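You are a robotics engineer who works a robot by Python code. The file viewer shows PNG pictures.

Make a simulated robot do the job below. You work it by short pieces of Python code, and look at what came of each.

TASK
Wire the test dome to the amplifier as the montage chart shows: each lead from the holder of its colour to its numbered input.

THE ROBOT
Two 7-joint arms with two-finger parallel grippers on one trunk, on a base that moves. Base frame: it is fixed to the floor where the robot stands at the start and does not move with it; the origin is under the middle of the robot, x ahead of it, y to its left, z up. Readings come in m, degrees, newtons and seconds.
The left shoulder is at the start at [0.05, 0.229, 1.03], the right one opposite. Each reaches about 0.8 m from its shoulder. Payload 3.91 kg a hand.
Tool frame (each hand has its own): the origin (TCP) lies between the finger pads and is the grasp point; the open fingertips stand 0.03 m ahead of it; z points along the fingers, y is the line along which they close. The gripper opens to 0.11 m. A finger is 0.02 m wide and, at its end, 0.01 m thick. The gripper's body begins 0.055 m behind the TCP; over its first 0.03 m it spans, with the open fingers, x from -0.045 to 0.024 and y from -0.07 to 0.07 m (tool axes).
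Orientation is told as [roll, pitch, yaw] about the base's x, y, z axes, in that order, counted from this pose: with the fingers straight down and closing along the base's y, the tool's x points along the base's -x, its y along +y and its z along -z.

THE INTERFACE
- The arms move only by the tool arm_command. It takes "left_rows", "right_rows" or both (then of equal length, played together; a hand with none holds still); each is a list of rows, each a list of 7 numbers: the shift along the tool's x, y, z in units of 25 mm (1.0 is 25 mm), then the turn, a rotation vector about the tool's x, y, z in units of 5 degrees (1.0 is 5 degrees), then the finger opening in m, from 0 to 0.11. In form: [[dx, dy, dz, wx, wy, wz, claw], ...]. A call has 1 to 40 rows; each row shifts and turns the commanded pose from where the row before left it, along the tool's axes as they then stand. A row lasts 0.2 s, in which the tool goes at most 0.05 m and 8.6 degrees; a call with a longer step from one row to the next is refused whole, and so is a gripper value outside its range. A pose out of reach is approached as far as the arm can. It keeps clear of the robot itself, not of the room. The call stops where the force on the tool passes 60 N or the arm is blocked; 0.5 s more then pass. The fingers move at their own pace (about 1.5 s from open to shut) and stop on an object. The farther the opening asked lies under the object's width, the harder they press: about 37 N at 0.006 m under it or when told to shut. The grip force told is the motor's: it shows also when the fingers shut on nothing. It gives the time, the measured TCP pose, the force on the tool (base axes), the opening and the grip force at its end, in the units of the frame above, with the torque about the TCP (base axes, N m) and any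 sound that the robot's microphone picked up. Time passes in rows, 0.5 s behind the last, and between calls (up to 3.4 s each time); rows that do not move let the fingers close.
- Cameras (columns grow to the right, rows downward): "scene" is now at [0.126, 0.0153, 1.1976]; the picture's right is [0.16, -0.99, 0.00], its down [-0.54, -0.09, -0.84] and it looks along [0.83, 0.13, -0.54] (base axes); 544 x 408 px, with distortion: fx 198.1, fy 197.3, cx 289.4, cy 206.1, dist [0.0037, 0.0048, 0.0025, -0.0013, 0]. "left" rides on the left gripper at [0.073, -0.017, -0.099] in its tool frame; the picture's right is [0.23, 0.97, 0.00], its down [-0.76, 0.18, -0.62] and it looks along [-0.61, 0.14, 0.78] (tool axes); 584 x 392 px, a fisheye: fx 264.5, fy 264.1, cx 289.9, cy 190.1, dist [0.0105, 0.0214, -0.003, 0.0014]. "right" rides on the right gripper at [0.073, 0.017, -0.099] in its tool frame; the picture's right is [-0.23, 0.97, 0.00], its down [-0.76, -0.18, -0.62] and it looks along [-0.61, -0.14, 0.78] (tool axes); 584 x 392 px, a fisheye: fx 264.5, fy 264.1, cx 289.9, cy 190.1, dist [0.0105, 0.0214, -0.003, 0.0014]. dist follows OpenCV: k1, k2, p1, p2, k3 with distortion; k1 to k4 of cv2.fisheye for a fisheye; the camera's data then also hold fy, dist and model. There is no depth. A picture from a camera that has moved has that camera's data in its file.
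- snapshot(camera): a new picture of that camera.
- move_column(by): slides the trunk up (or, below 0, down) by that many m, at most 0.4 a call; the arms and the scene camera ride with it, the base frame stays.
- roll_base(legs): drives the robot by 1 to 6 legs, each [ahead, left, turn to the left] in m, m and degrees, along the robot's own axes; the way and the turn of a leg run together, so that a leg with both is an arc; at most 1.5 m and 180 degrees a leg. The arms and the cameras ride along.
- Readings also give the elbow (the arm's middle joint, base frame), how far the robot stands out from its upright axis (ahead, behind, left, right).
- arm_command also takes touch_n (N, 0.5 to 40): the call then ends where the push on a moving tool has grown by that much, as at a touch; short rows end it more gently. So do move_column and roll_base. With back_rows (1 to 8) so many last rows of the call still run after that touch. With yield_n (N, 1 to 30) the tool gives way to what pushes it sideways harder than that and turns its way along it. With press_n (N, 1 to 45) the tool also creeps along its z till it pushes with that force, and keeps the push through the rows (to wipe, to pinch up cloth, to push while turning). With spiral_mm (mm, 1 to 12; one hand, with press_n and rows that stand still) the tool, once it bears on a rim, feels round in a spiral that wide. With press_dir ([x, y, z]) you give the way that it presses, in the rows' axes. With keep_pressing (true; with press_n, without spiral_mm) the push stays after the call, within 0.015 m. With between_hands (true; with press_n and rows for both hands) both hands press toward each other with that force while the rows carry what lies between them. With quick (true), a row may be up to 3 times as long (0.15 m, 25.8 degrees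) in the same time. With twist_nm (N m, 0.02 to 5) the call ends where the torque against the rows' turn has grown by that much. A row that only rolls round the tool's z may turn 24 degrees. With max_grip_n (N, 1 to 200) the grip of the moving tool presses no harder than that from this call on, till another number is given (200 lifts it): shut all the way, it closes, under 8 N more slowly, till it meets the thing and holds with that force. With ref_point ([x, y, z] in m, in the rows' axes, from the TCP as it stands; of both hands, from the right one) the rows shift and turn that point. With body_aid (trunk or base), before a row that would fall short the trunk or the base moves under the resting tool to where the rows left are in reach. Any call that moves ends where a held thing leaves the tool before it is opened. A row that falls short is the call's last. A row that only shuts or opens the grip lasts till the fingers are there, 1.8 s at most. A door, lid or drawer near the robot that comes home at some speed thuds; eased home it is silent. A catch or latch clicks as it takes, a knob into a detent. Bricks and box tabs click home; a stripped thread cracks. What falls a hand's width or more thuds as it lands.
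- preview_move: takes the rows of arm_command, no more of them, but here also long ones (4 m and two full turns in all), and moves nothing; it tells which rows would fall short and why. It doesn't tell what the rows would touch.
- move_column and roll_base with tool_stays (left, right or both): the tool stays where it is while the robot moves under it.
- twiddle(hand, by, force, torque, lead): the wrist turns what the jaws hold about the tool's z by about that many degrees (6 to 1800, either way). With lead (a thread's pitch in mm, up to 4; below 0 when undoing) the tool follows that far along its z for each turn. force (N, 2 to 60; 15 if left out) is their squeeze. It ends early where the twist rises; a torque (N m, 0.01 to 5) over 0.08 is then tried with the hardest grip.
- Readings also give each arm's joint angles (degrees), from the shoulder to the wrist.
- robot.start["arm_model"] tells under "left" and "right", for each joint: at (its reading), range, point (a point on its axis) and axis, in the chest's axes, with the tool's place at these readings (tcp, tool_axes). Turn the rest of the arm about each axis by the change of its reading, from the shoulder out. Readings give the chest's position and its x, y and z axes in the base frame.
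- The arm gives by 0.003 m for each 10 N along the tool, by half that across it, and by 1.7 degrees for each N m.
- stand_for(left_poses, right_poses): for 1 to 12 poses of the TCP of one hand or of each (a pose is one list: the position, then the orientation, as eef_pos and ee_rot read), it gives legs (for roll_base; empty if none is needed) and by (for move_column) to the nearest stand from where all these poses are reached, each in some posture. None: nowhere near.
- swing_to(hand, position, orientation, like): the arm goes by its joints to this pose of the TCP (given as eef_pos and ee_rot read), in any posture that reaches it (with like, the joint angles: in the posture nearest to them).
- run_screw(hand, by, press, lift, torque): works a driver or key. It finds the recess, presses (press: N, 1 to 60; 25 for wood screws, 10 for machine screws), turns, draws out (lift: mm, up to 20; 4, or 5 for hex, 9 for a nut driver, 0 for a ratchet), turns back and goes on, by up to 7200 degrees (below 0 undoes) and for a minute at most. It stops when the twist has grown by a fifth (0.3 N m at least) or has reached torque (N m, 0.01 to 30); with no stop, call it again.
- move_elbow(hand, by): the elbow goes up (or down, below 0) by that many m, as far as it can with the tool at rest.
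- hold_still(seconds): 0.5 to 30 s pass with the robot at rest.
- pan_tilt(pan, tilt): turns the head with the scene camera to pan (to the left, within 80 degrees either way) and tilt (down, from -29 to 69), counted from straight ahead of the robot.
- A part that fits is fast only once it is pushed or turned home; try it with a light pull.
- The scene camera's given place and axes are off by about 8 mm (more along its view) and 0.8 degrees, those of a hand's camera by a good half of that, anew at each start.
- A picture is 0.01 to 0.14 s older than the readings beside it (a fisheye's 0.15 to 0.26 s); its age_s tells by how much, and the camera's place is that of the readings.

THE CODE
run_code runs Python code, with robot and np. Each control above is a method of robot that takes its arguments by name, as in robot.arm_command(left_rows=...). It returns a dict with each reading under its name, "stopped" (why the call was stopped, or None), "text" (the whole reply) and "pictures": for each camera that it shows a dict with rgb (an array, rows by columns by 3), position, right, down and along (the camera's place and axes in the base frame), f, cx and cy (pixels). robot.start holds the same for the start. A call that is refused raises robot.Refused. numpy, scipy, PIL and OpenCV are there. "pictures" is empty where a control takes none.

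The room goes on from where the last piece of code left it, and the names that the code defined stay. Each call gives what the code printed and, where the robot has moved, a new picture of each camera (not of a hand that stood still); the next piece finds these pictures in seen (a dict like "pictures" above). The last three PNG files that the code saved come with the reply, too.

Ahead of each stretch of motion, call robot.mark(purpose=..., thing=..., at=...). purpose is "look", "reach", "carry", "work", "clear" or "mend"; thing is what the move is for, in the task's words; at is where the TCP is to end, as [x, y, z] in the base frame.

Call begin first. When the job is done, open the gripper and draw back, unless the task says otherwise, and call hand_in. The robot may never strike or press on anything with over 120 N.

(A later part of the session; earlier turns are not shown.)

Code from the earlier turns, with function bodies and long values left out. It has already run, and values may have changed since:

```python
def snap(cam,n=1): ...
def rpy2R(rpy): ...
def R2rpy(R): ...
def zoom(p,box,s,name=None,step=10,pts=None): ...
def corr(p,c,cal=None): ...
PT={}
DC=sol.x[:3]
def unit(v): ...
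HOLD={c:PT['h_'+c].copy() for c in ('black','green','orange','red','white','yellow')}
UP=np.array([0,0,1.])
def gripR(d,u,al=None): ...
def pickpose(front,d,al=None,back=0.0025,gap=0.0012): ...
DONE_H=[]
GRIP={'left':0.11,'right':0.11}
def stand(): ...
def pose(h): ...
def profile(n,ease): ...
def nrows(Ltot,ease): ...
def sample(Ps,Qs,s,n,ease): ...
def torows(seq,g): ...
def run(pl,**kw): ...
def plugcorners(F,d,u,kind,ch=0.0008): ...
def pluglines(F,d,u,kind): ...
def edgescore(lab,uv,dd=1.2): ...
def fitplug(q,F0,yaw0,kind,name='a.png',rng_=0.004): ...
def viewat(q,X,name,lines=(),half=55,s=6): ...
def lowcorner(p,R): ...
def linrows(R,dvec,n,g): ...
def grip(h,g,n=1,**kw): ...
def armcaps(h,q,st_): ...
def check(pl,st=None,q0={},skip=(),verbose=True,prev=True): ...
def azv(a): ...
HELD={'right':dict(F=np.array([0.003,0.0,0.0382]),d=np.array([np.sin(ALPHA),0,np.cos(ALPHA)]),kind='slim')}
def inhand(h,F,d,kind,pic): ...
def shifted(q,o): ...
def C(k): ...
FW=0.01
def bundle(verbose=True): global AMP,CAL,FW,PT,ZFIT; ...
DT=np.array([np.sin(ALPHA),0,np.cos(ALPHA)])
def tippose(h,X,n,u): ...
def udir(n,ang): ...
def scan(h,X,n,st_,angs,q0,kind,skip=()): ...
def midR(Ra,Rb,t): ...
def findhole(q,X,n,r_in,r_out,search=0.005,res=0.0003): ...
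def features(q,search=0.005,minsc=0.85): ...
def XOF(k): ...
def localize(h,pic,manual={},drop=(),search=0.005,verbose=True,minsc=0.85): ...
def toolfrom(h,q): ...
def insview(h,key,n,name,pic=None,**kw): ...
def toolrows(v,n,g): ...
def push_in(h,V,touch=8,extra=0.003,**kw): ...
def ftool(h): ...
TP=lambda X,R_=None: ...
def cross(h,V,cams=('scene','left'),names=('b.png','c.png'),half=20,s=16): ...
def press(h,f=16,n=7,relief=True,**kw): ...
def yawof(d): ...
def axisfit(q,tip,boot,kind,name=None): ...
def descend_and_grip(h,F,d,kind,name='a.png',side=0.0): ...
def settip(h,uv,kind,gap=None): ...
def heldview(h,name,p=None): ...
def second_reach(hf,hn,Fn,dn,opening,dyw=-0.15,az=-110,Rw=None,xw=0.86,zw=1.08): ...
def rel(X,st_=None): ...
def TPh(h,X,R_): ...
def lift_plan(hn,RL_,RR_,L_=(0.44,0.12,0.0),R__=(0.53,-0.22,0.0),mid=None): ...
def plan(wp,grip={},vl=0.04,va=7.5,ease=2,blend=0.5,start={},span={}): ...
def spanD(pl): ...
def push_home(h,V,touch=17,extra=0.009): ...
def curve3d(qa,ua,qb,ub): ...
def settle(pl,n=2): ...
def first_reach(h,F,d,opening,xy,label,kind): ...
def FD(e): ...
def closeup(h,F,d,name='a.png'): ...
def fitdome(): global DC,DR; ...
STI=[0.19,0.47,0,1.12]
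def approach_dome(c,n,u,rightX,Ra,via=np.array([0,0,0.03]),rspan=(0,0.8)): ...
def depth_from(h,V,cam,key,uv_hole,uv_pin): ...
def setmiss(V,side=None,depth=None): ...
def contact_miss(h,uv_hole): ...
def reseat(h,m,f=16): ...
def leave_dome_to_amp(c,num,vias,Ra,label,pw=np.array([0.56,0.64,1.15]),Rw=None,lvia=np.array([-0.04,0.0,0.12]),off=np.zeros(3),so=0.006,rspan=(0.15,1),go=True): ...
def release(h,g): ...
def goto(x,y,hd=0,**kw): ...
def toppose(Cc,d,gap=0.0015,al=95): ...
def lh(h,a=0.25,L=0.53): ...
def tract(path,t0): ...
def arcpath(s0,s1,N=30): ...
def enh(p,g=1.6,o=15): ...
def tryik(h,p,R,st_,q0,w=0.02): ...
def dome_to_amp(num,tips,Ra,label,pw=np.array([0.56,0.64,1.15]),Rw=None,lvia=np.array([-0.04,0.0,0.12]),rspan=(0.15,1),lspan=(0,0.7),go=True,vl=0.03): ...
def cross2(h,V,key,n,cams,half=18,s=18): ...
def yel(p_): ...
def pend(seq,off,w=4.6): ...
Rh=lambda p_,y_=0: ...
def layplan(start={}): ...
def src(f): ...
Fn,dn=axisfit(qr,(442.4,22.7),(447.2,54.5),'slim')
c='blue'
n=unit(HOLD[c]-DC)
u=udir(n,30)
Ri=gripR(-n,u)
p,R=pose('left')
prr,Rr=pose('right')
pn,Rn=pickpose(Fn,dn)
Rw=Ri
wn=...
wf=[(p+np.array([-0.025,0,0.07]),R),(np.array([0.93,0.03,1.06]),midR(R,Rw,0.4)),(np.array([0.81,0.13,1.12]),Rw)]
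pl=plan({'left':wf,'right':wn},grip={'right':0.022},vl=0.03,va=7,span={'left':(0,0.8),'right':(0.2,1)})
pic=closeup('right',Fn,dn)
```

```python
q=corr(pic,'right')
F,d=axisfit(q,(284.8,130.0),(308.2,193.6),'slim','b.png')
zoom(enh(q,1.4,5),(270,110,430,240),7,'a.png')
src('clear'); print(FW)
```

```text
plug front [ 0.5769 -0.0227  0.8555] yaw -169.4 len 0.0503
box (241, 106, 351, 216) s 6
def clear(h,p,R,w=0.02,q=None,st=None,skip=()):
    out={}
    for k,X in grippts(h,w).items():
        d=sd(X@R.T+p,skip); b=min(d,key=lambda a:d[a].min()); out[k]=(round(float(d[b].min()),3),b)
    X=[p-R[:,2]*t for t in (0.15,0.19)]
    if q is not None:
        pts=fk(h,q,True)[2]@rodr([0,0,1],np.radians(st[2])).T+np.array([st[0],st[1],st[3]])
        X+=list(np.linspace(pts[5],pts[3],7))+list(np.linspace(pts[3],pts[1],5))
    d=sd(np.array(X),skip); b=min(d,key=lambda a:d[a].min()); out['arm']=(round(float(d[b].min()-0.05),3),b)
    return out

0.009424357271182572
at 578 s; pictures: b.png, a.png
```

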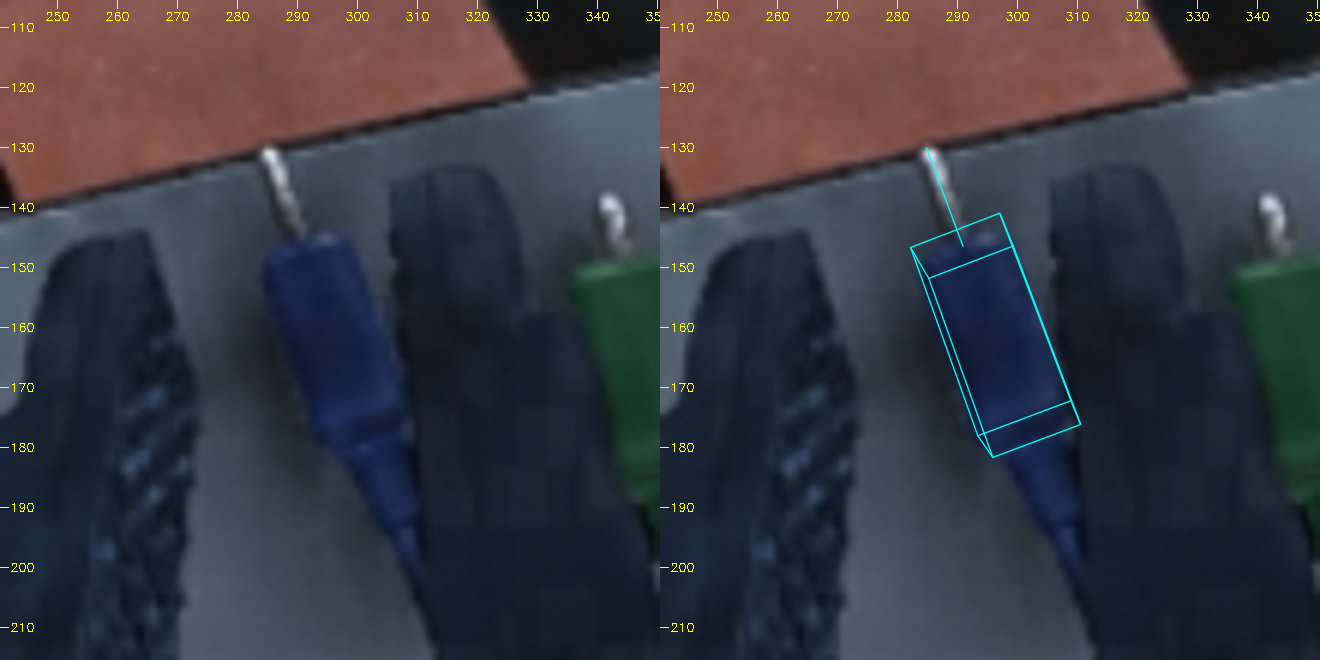

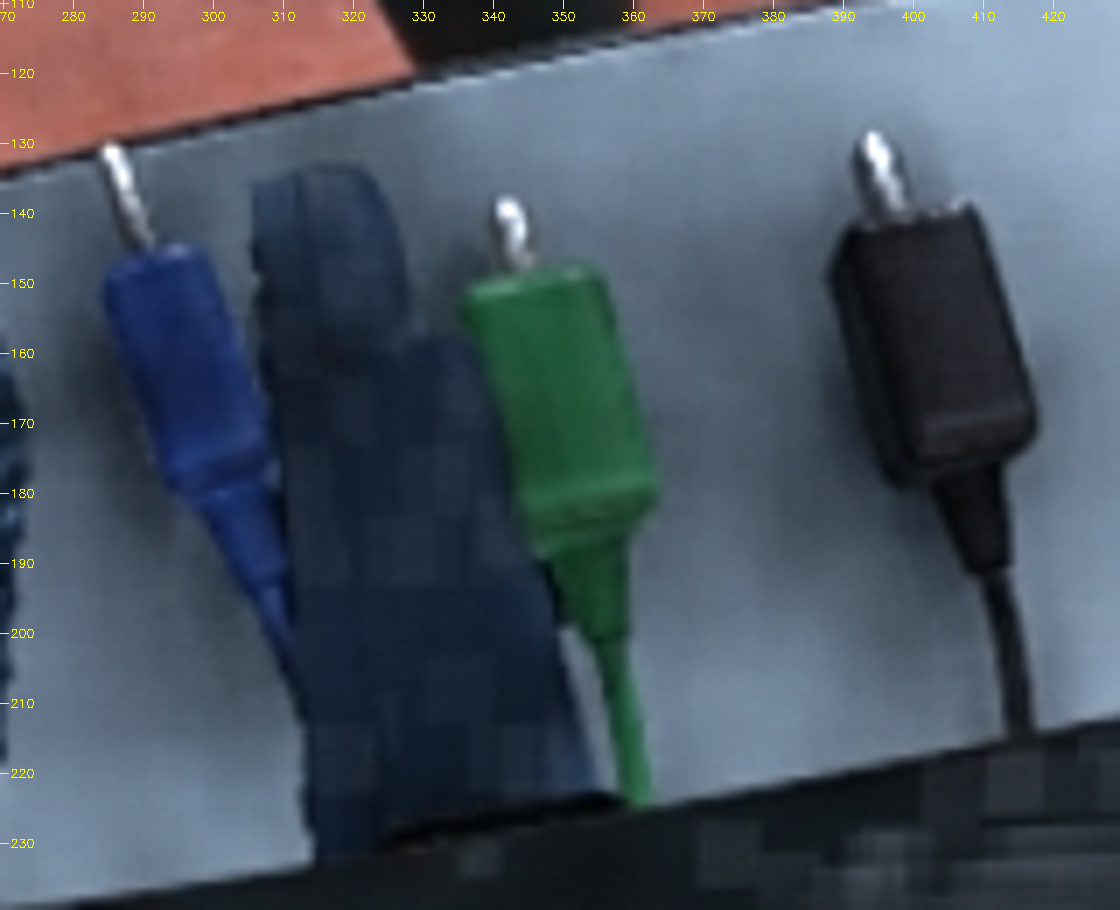

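```python
Fg,dg=axisfit(q,(341.5,137.5),(356.7,201.5),'thick'); Fk,dk=axisfit(q,(393.8,128.3),(411.3,191.5),'thick')
GRIP['right']=0.0185
robot.mark(purpose="reach",thing="blue lead's slim plug",at=pickpose(F,d)[0].round(3).tolist())
descend_and_grip('right',F,d,'slim')
```

```text
plug front [0.5878 0.0138 0.857 ] yaw -178.3 len 0.0459
plug front [0.5874 0.0521 0.857 ] yaw -178.8 len 0.0463
t=581.2 stopped=None base=[0.3019, -0.0807, 0.2] chest=[0.3037, -0.0765, 1.1233]
 left pos=[0.8127, 0.129, 1.1217] rot=[21.9, 3.8, 160.8] F=[0.1, -0.1, 0.7] M=[0.0, -0.01, 0.0] w=0.0139 g=36.9 q=[109, 42, -87, 76, 120, -98, -160]
 right pos=[0.6064, -0.0154, 0.8786] rot=[0.0, 49.9, 10.4] F=[0.1, -0.8, -0.8] M=[0.0, -0.01, 0.0] w=0.0188 g=0.0 q=[86, -4, -108, 71, 136, -96, 60]
  >right joints allow a turn about the tool's z of: [130.0, -240.0]
  >a touch in row 11; it went on from row 15
low corner z 0.8516
t=582.0 stopped=None base=[0.3019, -0.0807, 0.2] chest=[0.3037, -0.0765, 1.1234]
 left pos=[0.8127, 0.1289, 1.1217] rot=[21.9, 3.8, 160.8] F=[0.2, -0.2, -0.4] M=[0.02, 0.02, 0.02] w=0.0139 g=36.7 q=[109, 42, -87, 76, 120, -98, -160]
 right pos=[0.6064, -0.0155, 0.8789] rot=[0.0, 49.9, 10.4] F=[1.1, 0.3, -0.3] M=[-0.01, 0.02, 0.01] w=0.0107 g=37.0 q=[86, -4, -108, 71, 136, -96, 60]
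  >right joints allow a turn about the tool's z of: [130.0, -240.0]
right tip [ 0.0116 -0.0001  0.0511] front [ 0.0026 -0.0001  0.0403]
at 582 s; pictures: scene, right, a.png
```

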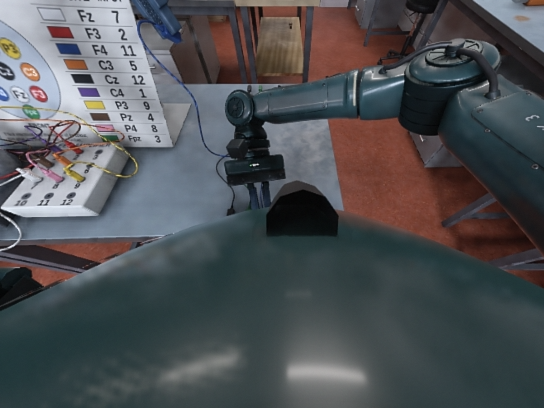

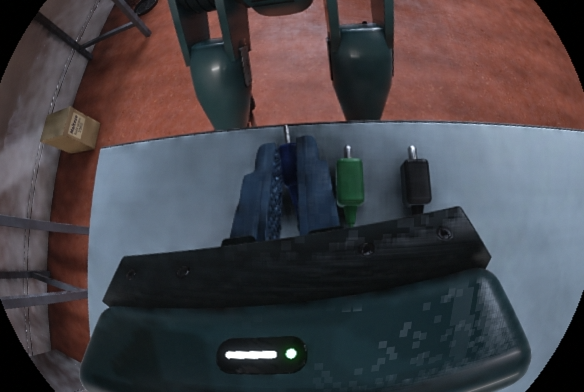

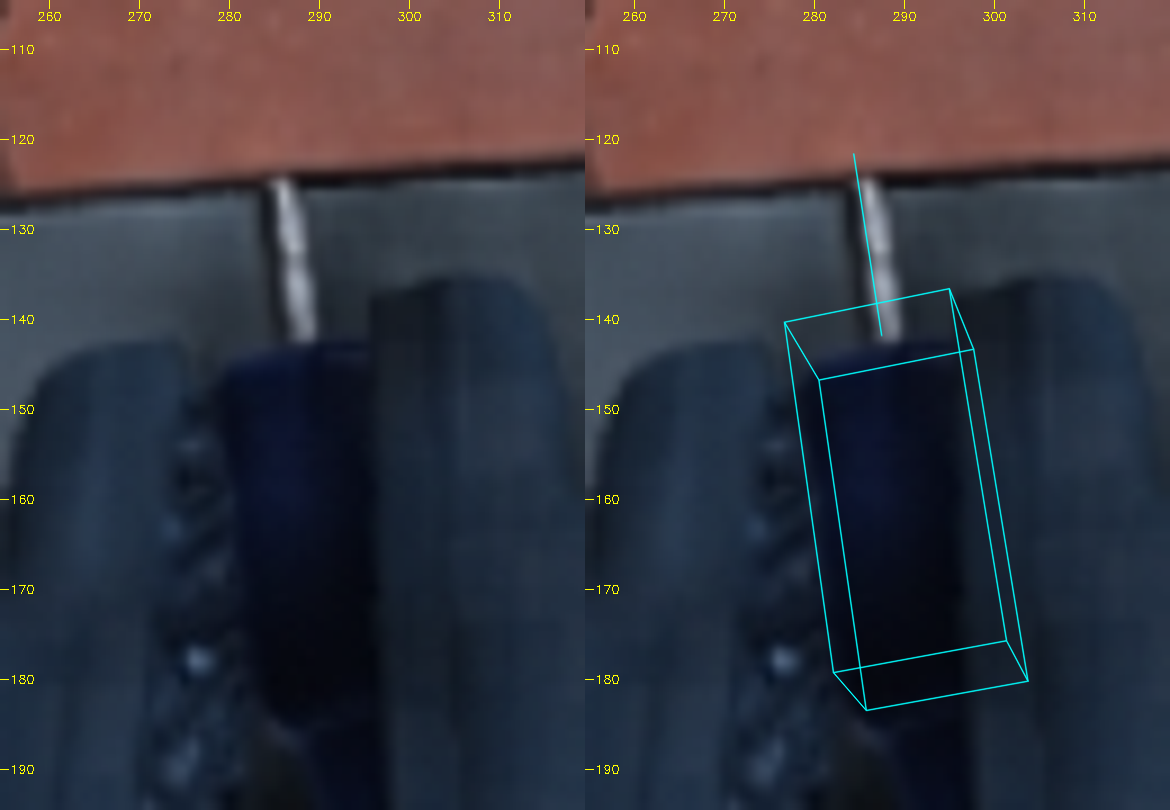

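```python
settip('right',(285.2,124.0),'slim',gap=0.003); print('front ahead of finger corner',HELD['right']['F']@DT-np.array([0.01,0,0.03])@DT)
for az in (-170,-150,-130,-115):
    Ra=gripR([0,0,-1],azv(az)); p_,R_=TPh('right',PT[11]-np.array([0,0,0.014]),Ra); print(az,end=' '); tryik('right',p_,R_,STI,[60,20,-90,70,100,-60,60],0.011)
Ra=gripR([0,0,-1],azv(-125))
pl=lift_plan('right',Ri,Ra,L_=(0.44,0.19,0.0),R__=(0.44,-0.13,0.0)); E=check(pl); spanD(pl)
print(pl['seq']['left'][-1][0],pl['seq']['right'][-1][0])
```

```text
right tip [0.0102 0.0002 0.0501] front [0.0012 0.0002 0.0394]
front ahead of finger corner 0.0015378072164158978
-170 right [0.6   0.404 0.924] [  0. -40.  10.] [ 87.  34. -99. 132.  41. -85.  93.] 0.000 0.0 m 12.0 {'fing': (0.001, 'amp'), 'body': (0.055, 'hred'), 'cam': (0.11, 'amp'), 'arm': (0.119, 'amp')}
-150 right [0.603 0.396 0.924] [ -0. -40.  30.] [ 73.  45. -84. 133.  43. -73.  61.] 0.000 0.0 m 11.0 {'fing': (0.001, 'amp'), 'body': (0.059, 'amp'), 'cam': (0.096, 'amp'), 'arm': (0.112, 'amp')}
-130 right [0.609 0.389 0.924] [  0. -40.  50.] [ 64.  51. -72. 129.  58. -62.  28.] 0.000 0.0 m 15.0 {'fing': (0.001, 'amp'), 'body': (0.057, 'amp'), 'cam': (0.082, 'amp'), 'arm': (0.104, 'amp')}
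-115 right [0.614 0.386 0.924] [ -0. -40.  65.] [ 62.  52. -68. 123.  74. -59.   2.] 0.000 0.0 m 21.0 {'fing': (0.001, 'amp'), 'body': (0.051, 'a9'), 'cam': (0.079, 'amp'), 'arm': (0.101, 'amp')}
turn [  4.3827 -85.01   -49.0395]
right rows 19 marg 11 err 0.000 q [104.  58. -69. 115. 107. -76.   9.] {'fing': (0.011, 'table', 0), 'body': (0.039, 'table', 0), 'cam': (0.138, 'table', 0), 'arm': (0.085, 'table', 0)}
left rows 19 marg 12 err 0.000 q [ 112.   51.  -79.   91.  124. -103. -148.] {'fing': (0.147, 'chart', 0), 'body': (0.1, 'chart', 0), 'cam': (0.107, 'chart', 0), 'arm': (0.151, 'chart', 0)}
arm-arm 0.062 at 2
preview: every row is in reach
plug distance [0.36 0.35 0.34 0.32 0.3  0.29 0.28 0.28 0.27 0.27 0.27 0.27 0.28 0.28 0.29 0.3  0.3  0.31 0.32 0.33]
[0.7351 0.1367 1.1676] [ 0.7303 -0.2249  1.1683]
at 582 s; pictures: scene
```

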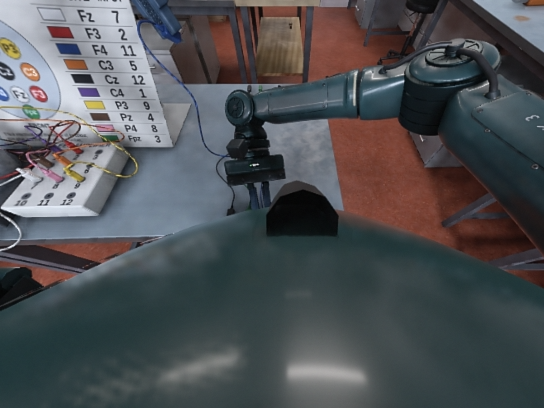

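```python
pl=lift_plan('right',Ri,Ra,L_=(0.42,0.21,0.0),R__=(0.42,-0.11,0.0)); E=check(pl); spanD(pl)
robot.mark(purpose="carry",thing="blue lead to the dome and amplifier",at=pl['seq']['right'][-1][0].round(3).tolist())
r=run(pl)
```

```text
turn [  4.3827 -85.01   -49.0395]
right rows 19 marg 11 err 0.000 q [105.  56. -68. 119. 106. -76.  15.] {'fing': (0.011, 'table', 0), 'body': (0.039, 'table', 0), 'cam': (0.138, 'table', 0), 'arm': (0.085, 'table', 0)}
left rows 19 marg 11 err 0.000 q [ 114.   56.  -81.   95.  126. -103. -149.] {'fing': (0.147, 'chart', 0), 'body': (0.1, 'chart', 0), 'cam': (0.107, 'chart', 0), 'arm': (0.151, 'chart', 0)}
arm-arm 0.063 at 2
preview: every row is in reach
plug distance [0.36 0.35 0.34 0.31 0.3  0.29 0.28 0.28 0.27 0.27 0.27 0.27 0.28 0.28 0.29 0.3  0.3  0.31 0.32 0.33]
t=586.3 stopped=None base=[0.3019, -0.0807, 0.2] chest=[0.3043, -0.0759, 1.1253]
 left pos=[0.7135, 0.1541, 1.167] rot=[22.0, 3.5, 161.2] F=[0.7, 0.3, -0.3] M=[-0.01, -0.04, 0.01] w=0.0139 g=37.3 q=[115, 56, -82, 96, 127, -102, -149]
 right pos=[0.7105, -0.2035, 1.1673] rot=[0.2, -40.0, 54.8] F=[-0.5, 0.4, -0.1] M=[0.01, -0.01, -0.05] w=0.0107 g=37.1 q=[110, 57, -74, 120, 107, -73, 14]
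  >left joints allow a turn about the tool's z of: [20.0, -340.0]
  >right joints allow a turn about the tool's z of: [160.0, -190.0]
at 586 s; pictures: scene, right, left
```

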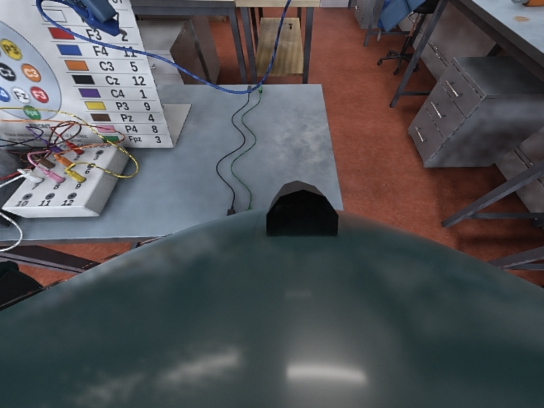

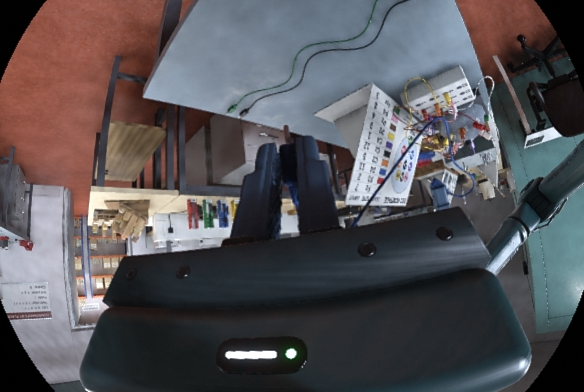

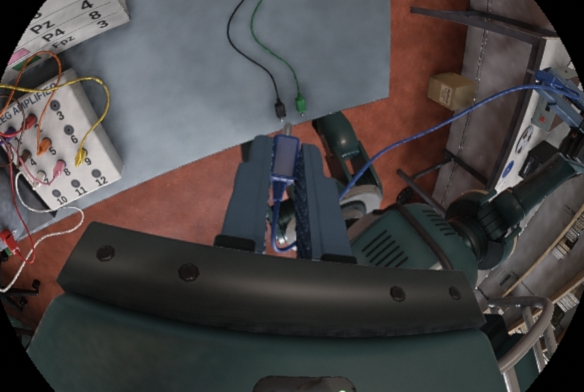

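```python
robot.mark(purpose="carry",thing="blue lead to the dome and amplifier",at=[0.61,0.70,1.17])
r=goto(*STI[:3])
ps=snap('scene',4); zoom(enh(ps,1.2,0),(60,0,400,220),4,'a.png')
```

```text
t=591.9 stopped=None base=[0.1894, 0.4549, 0.9] chest=[0.1886, 0.4551, 1.1255]
 left pos=[0.5976, 0.6897, 1.1678] rot=[22.0, 3.7, 161.8] F=[0.0, 0.7, 0.1] M=[-0.01, -0.01, -0.02] w=0.0139 g=36.5 q=[115, 56, -82, 96, 127, -102, -149]
 right pos=[0.5957, 0.3322, 1.1672] rot=[0.2, -39.9, 55.0] F=[0.8, 0.2, -0.1] M=[0.03, 0.0, -0.01] w=0.0107 g=37.5 q=[110, 57, -74, 120, 107, -73, 14]
at 592 s; pictures: scene, right, left, a.png
```

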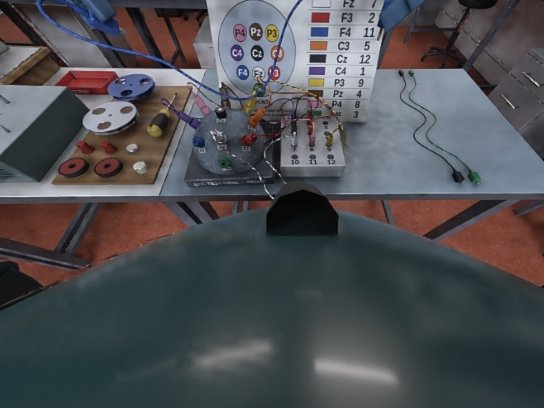

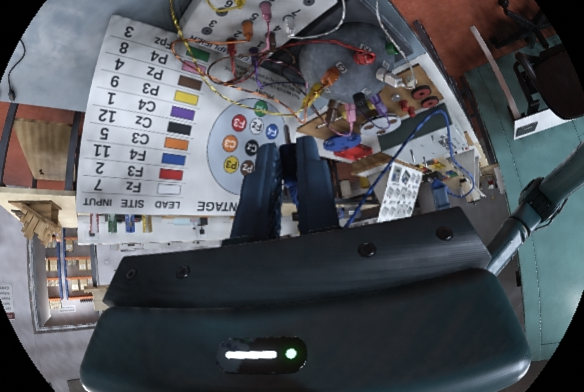

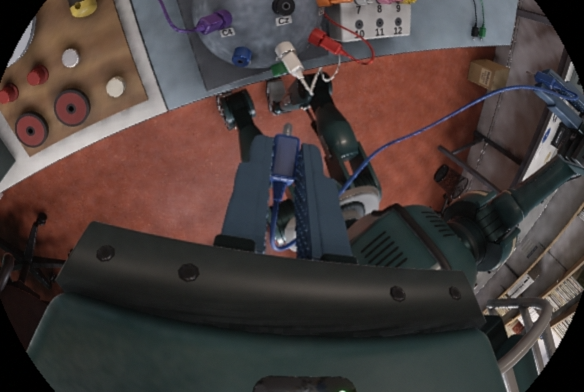

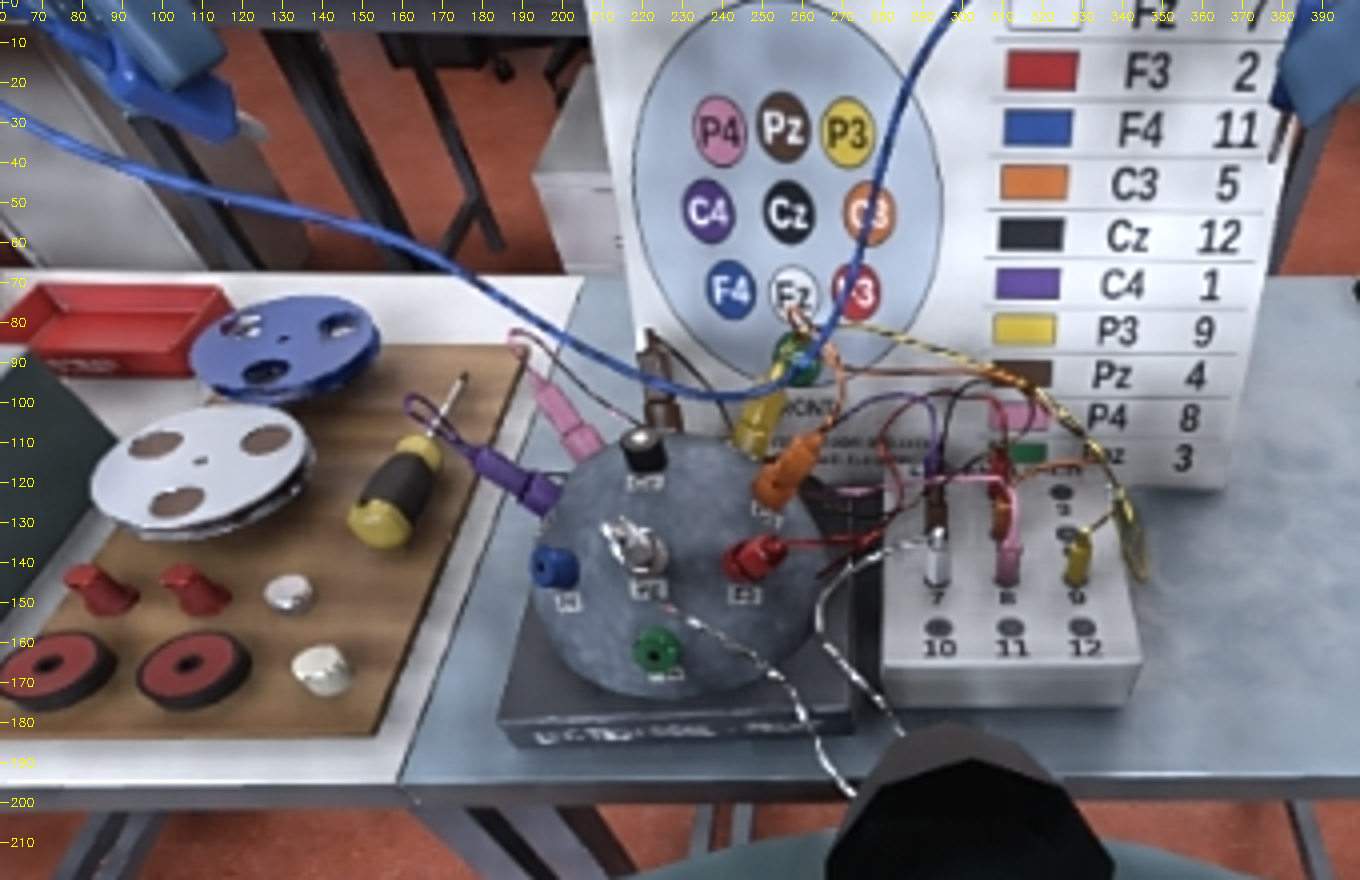

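```python
wl=[tippose('left',HOLD[c]+n*0.04+np.array([0.01,0,0.04]),n,u),tippose('left',HOLD[c]+n*0.022,n,u),tippose('left',HOLD[c]+n*0.008,n,u)]
pl=plan({'left':wl,'right':[TPh('right',[0.60,0.36,1.06],Ra)]},vl=0.028,span={'right':(0,0.8)})
check(pl,skip=('hblue',),prev=False); spanD(pl)
robot.mark(purpose="carry",thing="blue lead's electrode to holder F4",at=wl[-1][0].round(3).tolist())
r=run(settle(pl))
V=insview('left','h_'+c,n,'a.png',minsc=0.75)
cross2('left',V,'h_'+c,n,('scene',))
```

```text
left rows 9 marg 12 err 0.000 q [  84.   63.  -73.  111.  109.  -88. -151.] {'fing': (0.036, 'dome', 8), 'body': (0.063, 'hpurple', 8), 'cam': (0.09, 'hpurple', 8), 'arm': (0.114, 'hpurple', 8)}
right rows 9 marg 16 err 0.000 q [ 98.  59. -71. 128.  97. -69.  19.] {'fing': (0.158, 'a9', 7), 'body': (0.233, 'a9', 7), 'cam': (0.255, 'amp', 7), 'arm': (0.279, 'table', 7)}
arm-arm 0.259 at 8
plug distance [0.32 0.32 0.32 0.32 0.33 0.33 0.33 0.33 0.33 0.32]
t=594.1 stopped=None base=[0.1893, 0.4551, 0.9] chest=[0.1884, 0.4548, 1.1271]
 left pos=[0.596, 0.681, 0.9997] rot=[22.0, 3.7, 161.3] F=[0.4, 0.0, 0.9] M=[0.0, 0.01, 0.0] w=0.0139 g=37.4 q=[96, 63, -88, 110, 113, -82, -153]
 right pos=[0.5875, 0.3403, 1.1056] rot=[0.2, -39.9, 55.0] F=[0.1, 0.5, -0.4] M=[-0.02, -0.02, -0.03] w=0.0107 g=37.1 q=[103, 60, -77, 128, 99, -66, 18]
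  >left joints allow a turn about the tool's z of: [20.0, -340.0]
  >right joints allow a turn about the tool's z of: [150.0, -190.0]
left off mm [-0.1 -0.2  0.3] [-0.05  0.02 -0.  ] {10: [0.0, 0.1], 11: [0.0, -0.1], 12: [0.0, 0.0]}
box (248, 77, 328, 157) s 8
standoff 0.0071 miss side 0.3 depth -1.1 tilt 0.1
scene off mm [-0.2  0.1  0. ] [ 0.03  0.03 -0.01] {3: [0.1, -0.0], 10: [-0.0, 0.0], 11: [-0.0, 0.0], 12: [0.1, 0.1], 'h_green': [-0.1, -0.0]}
box (174, 123, 210, 159) s 18
at 594 s; pictures: scene, right, left, a.png, b.png
```

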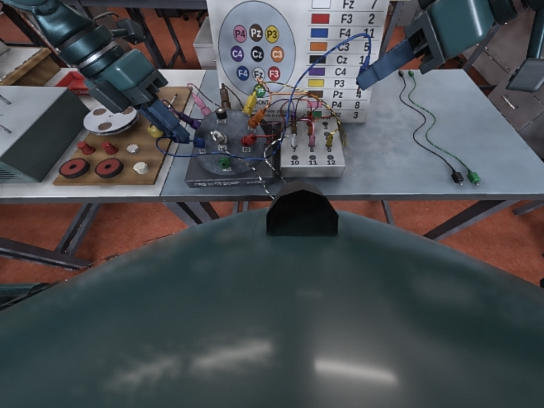

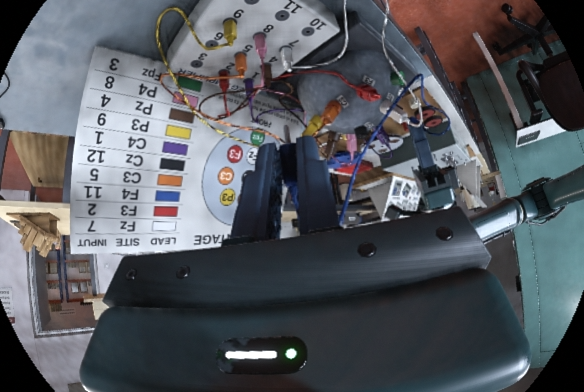

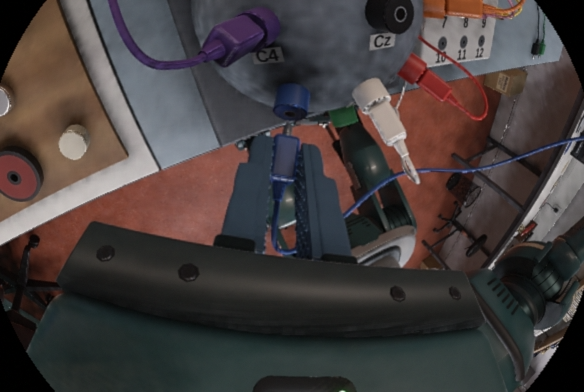

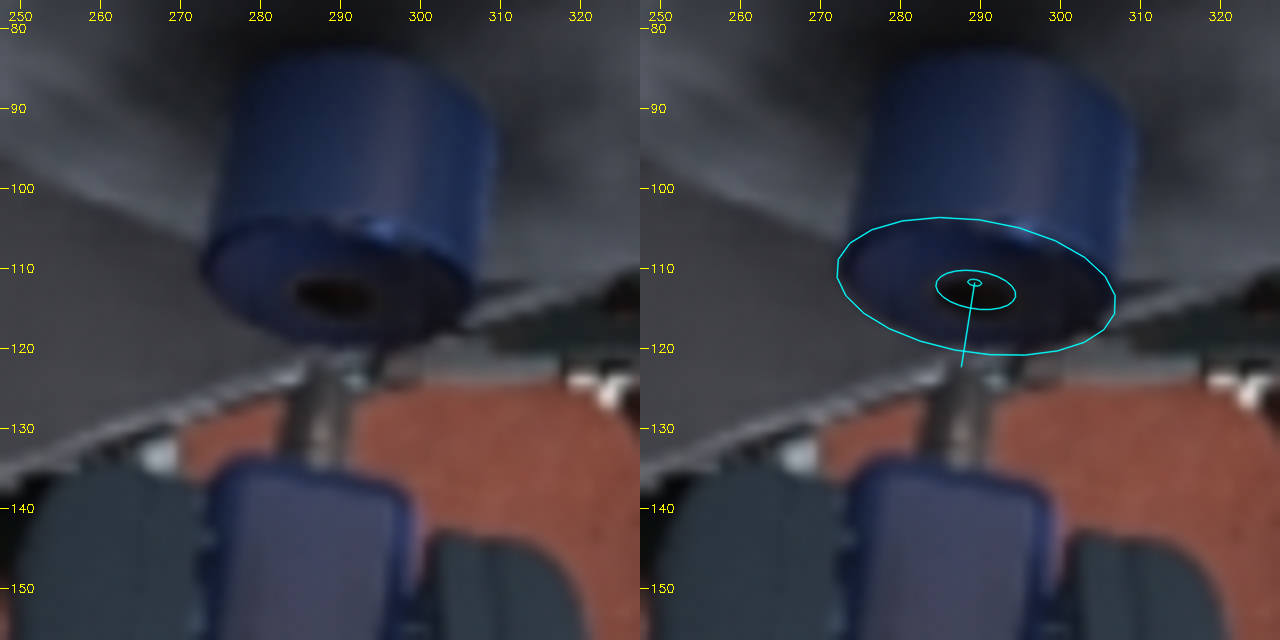

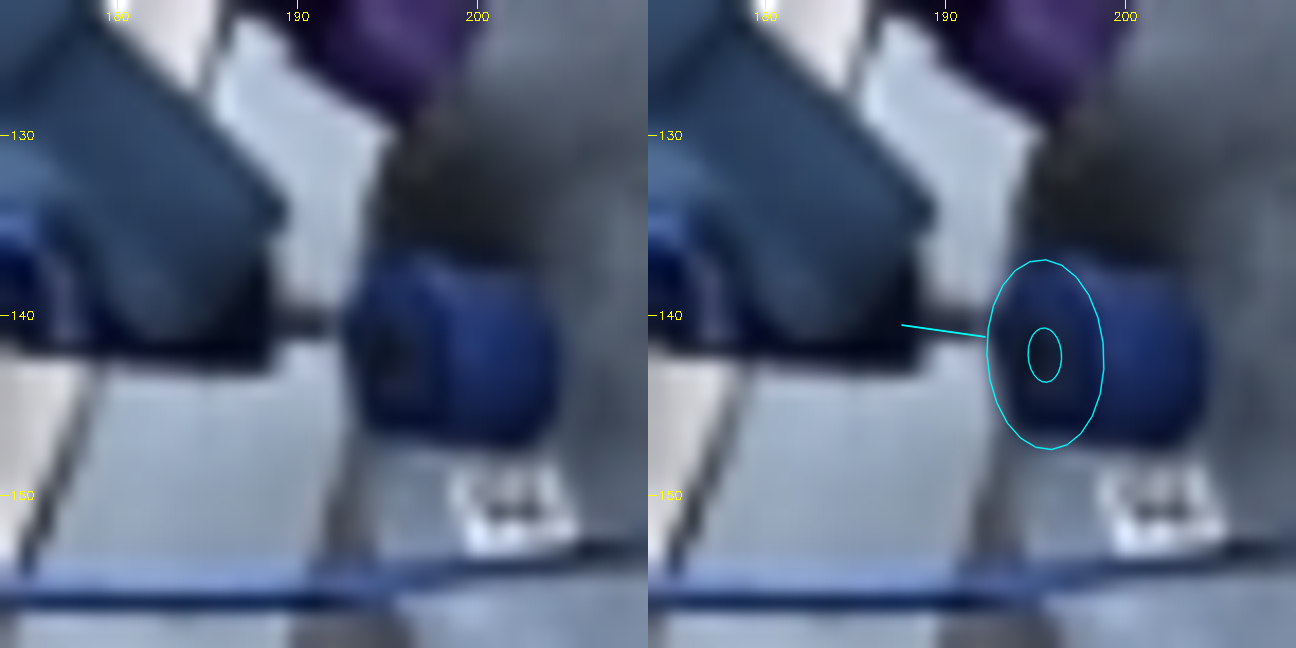

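```python
setmiss(V,side=0.3,depth=-1.0)
robot.mark(purpose="work",thing="push blue electrode into holder F4",at=tippose('left',HOLD[c]-n*0.01,n,u)[0].round(3).tolist())
r=push_home('left',V,touch=16,extra=0.012)
V2=insview('left','h_'+c,n,'a.png',minsc=0.75,drop=('h_'+c,))
ps=snap('scene',4); zoom(enh(ps,1.2,0),(140,20,400,220),4,'b.png')
```

```text
t=598.0 stopped=stopped in row 17 (left hand): the force on the tool changed by as much as was asked; the commanded pose now lies on the row's line, as far along as the tool got base=[0.1894, 0.455, 0.9] chest=[0.1878, 0.4567, 1.1232]
 left pos=[0.6036, 0.6721, 0.9871] rot=[21.6, 3.4, 161.1] F=[-0.4, 5.8, 3.2] M=[0.09, -0.01, 0.0] w=0.0139 g=36.9 q=[97, 61, -91, 109, 112, -80, -153]
 right pos=[0.5867, 0.3405, 1.107] rot=[0.0, -39.8, 55.5] F=[0.4, 0.0, -0.1] M=[-0.01, 0.0, -0.01] w=0.0107 g=36.8 q=[103, 60, -77, 128, 99, -67, 18]
  >left joints allow a turn about the tool's z of: [20.0, -340.0]
  >heard: snap
  >stopped in row 17 (left hand): the force on the tool changed by as much as was asked; the commanded pose now lies on the row's line, as far along as the tool got
force along pin 5.2 side -3.8 depth 1.7
left off mm [ 0.5 -0.3  0. ] [-0.   -0.03  0.04] {10: [0.2, -0.1], 11: [-0.0, -0.0], 12: [-0.2, 0.1]}
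box (247, 89, 327, 169) s 8
standoff -0.0091 miss side 1.0 depth 0.9 tilt 0.5
at 598 s; pictures: scene, left, a.png, b.png
```

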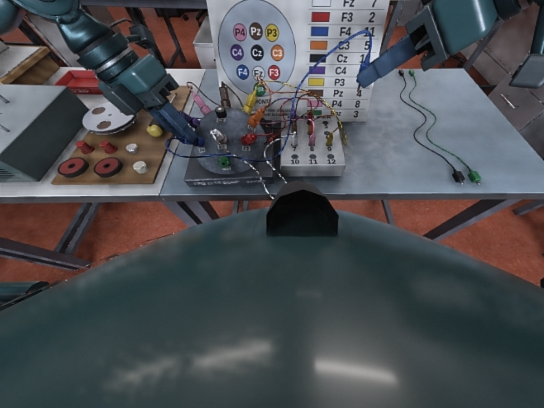

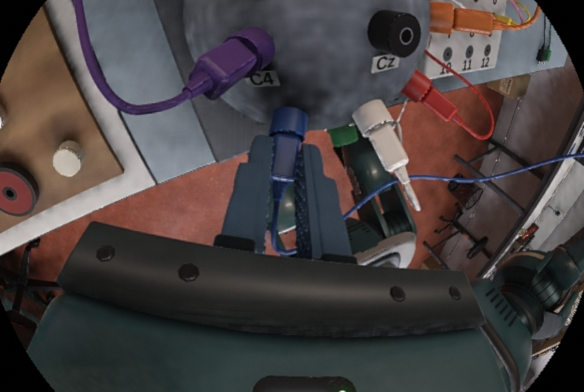

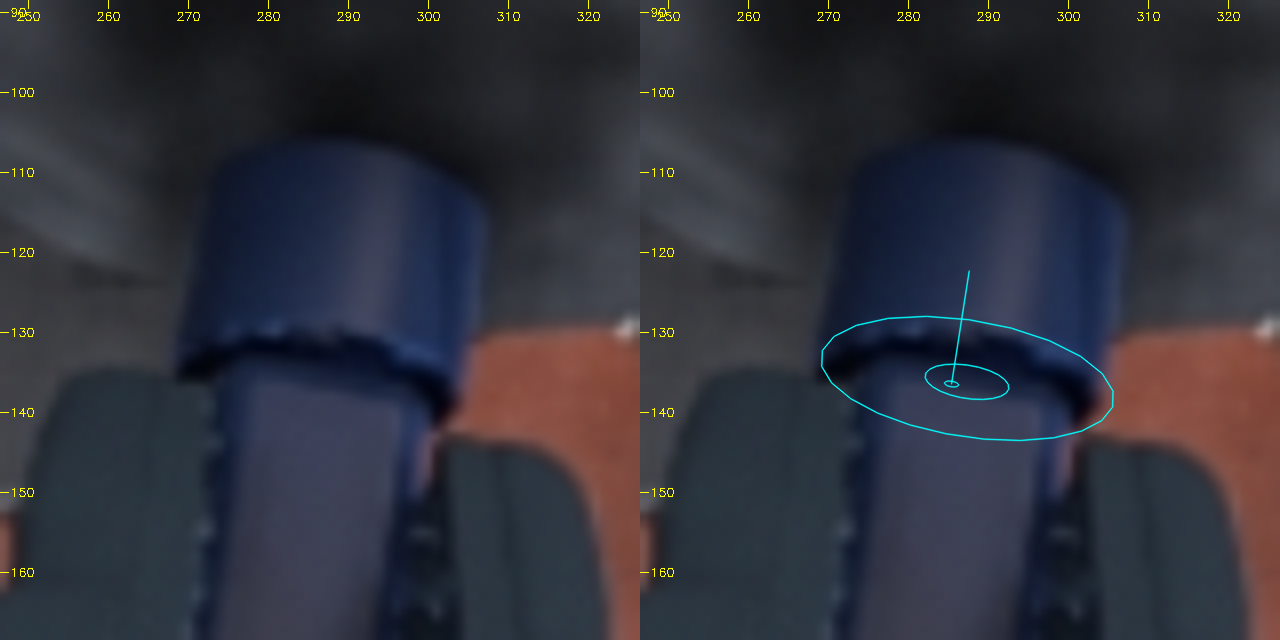

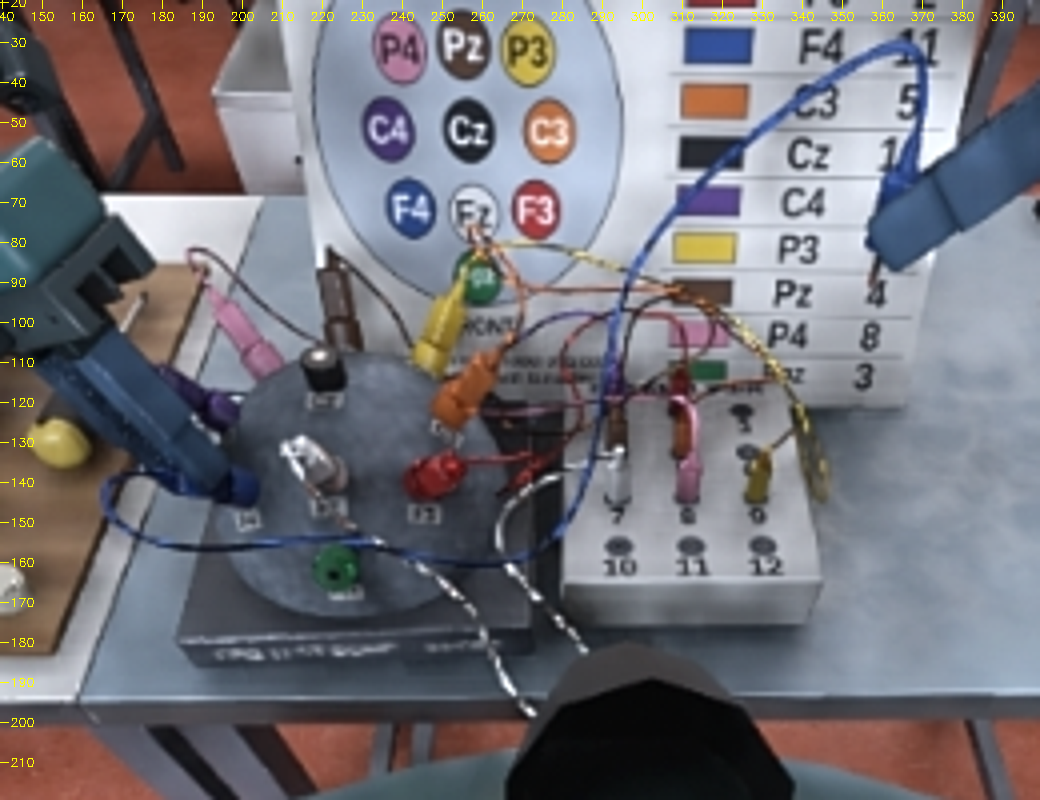

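```python
DONE_H.append('blue')
tips=[(0.59,0.375,0.99),(0.612,0.40,0.935),tuple(PT[11]+[0,0,0.018]),tuple(PT[11]+[0,0,0.007])]
Rw1=rpy2R([0,5,-110])
pl=dome_to_amp(11,tips,Ra,'blue',go=False,pw=np.array([0.60,0.70,1.15]),Rw=Rw1,lvia=np.array([0.0,0.03,0.11]),lspan=(0,1),rspan=(0.15,1))
```

```text
left rows 16 marg 11 err 0.000 q [ 132.   48. -104.  101.  116. -104.  -59.] {'fing': (-0.009, 'hblue', 0), 'body': (0.056, 'hpurple', 0), 'cam': (0.087, 'hpurple', 0), 'arm': (0.108, 'hpurple', 0)}
right rows 16 marg 10 err 0.000 q [ 67.  50. -71. 127.  64. -62.  22.] {'fing': (0.022, 'amp', 15), 'body': (0.073, 'a9', 15), 'cam': (0.096, 'amp', 15), 'arm': (0.122, 'amp', 15)}
arm-arm 0.254 at 0
preview: every row is in reach
at 598 s; pictures: scene
```

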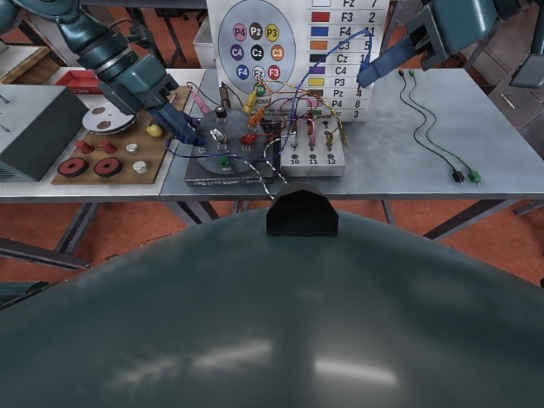

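```python
r=dome_to_amp(11,tips,Ra,'blue',go=True,pw=np.array([0.60,0.70,1.15]),Rw=Rw1,lvia=np.array([0.0,0.03,0.11]),lspan=(0,1),rspan=(0.15,1))
V=insview('right',11,UP,'a.png',minsc=0.8)
cross2('right',V,11,UP,('scene','left'))
```

```text
t=598.8 stopped=None base=[0.1893, 0.455, 0.9] chest=[0.188, 0.4564, 1.1232]
 left pos=[0.6018, 0.6713, 0.9863] rot=[22.1, 3.7, 160.8] F=[-0.2, -0.3, 0.5] M=[-0.02, 0.01, -0.01] w=0.0259 g=0.1 q=[97, 62, -91, 109, 112, -80, -154]
 right pos=[0.5869, 0.3403, 1.1068] rot=[0.1, -39.8, 55.5] F=[0.6, -0.6, -0.6] M=[-0.01, 0.0, -0.01] w=0.0107 g=37.1 q=[103, 60, -77, 128, 99, -67, 18]
  >left joints allow a turn about the tool's z of: [20.0, -340.0]
t=602.5 stopped=None base=[0.1893, 0.4551, 0.9] chest=[0.1886, 0.456, 1.1245]
 left pos=[0.6023, 0.6975, 1.1522] rot=[0.2, 5.3, -110.0] F=[-0.2, 0.0, 0.3] M=[0.01, -0.02, 0.01] w=0.0259 g=0.1 q=[128, 48, -100, 101, 114, -107, -58]
 right pos=[0.609, 0.3892, 0.9454] rot=[0.1, -39.9, 54.8] F=[-0.7, 0.5, 0.1] M=[0.02, -0.02, -0.02] w=0.0107 g=37.5 q=[84, 51, -90, 127, 66, -52, 29]
  >left joints allow a turn about the tool's z of: [110.0, -240.0]
  >right joints allow a turn about the tool's z of: [150.0, -240.0]
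right off mm [ 0.4 -1.2 -1.4] [-0.09  0.06 -0.09] {3: [-0.2, -0.1], 6: [0.1, 0.1], 10: [-0.1, -0.0], 11: [-0.0, -0.1]}
box (243, 80, 323, 160) s 8
standoff 0.0061 miss side -1.1 depth -0.9 tilt 0.2
scene off mm [-0.3  0.1  0.1] [ 0.02  0.04 -0.02] {3: [0.1, 0.1], 10: [-0.1, -0.0], 12: [0.1, 0.0], 'h_green': [-0.2, 0.0]}
box (294, 136, 330, 172) s 18
left off mm [ 1.1 -0.2 -0. ] [-0.02 -0.13  0.07] {'h_green': [0.2, 0.0]}
box (297, 221, 333, 257) s 18
at 603 s; pictures: scene, right, left, a.png, b.png, c.png
```

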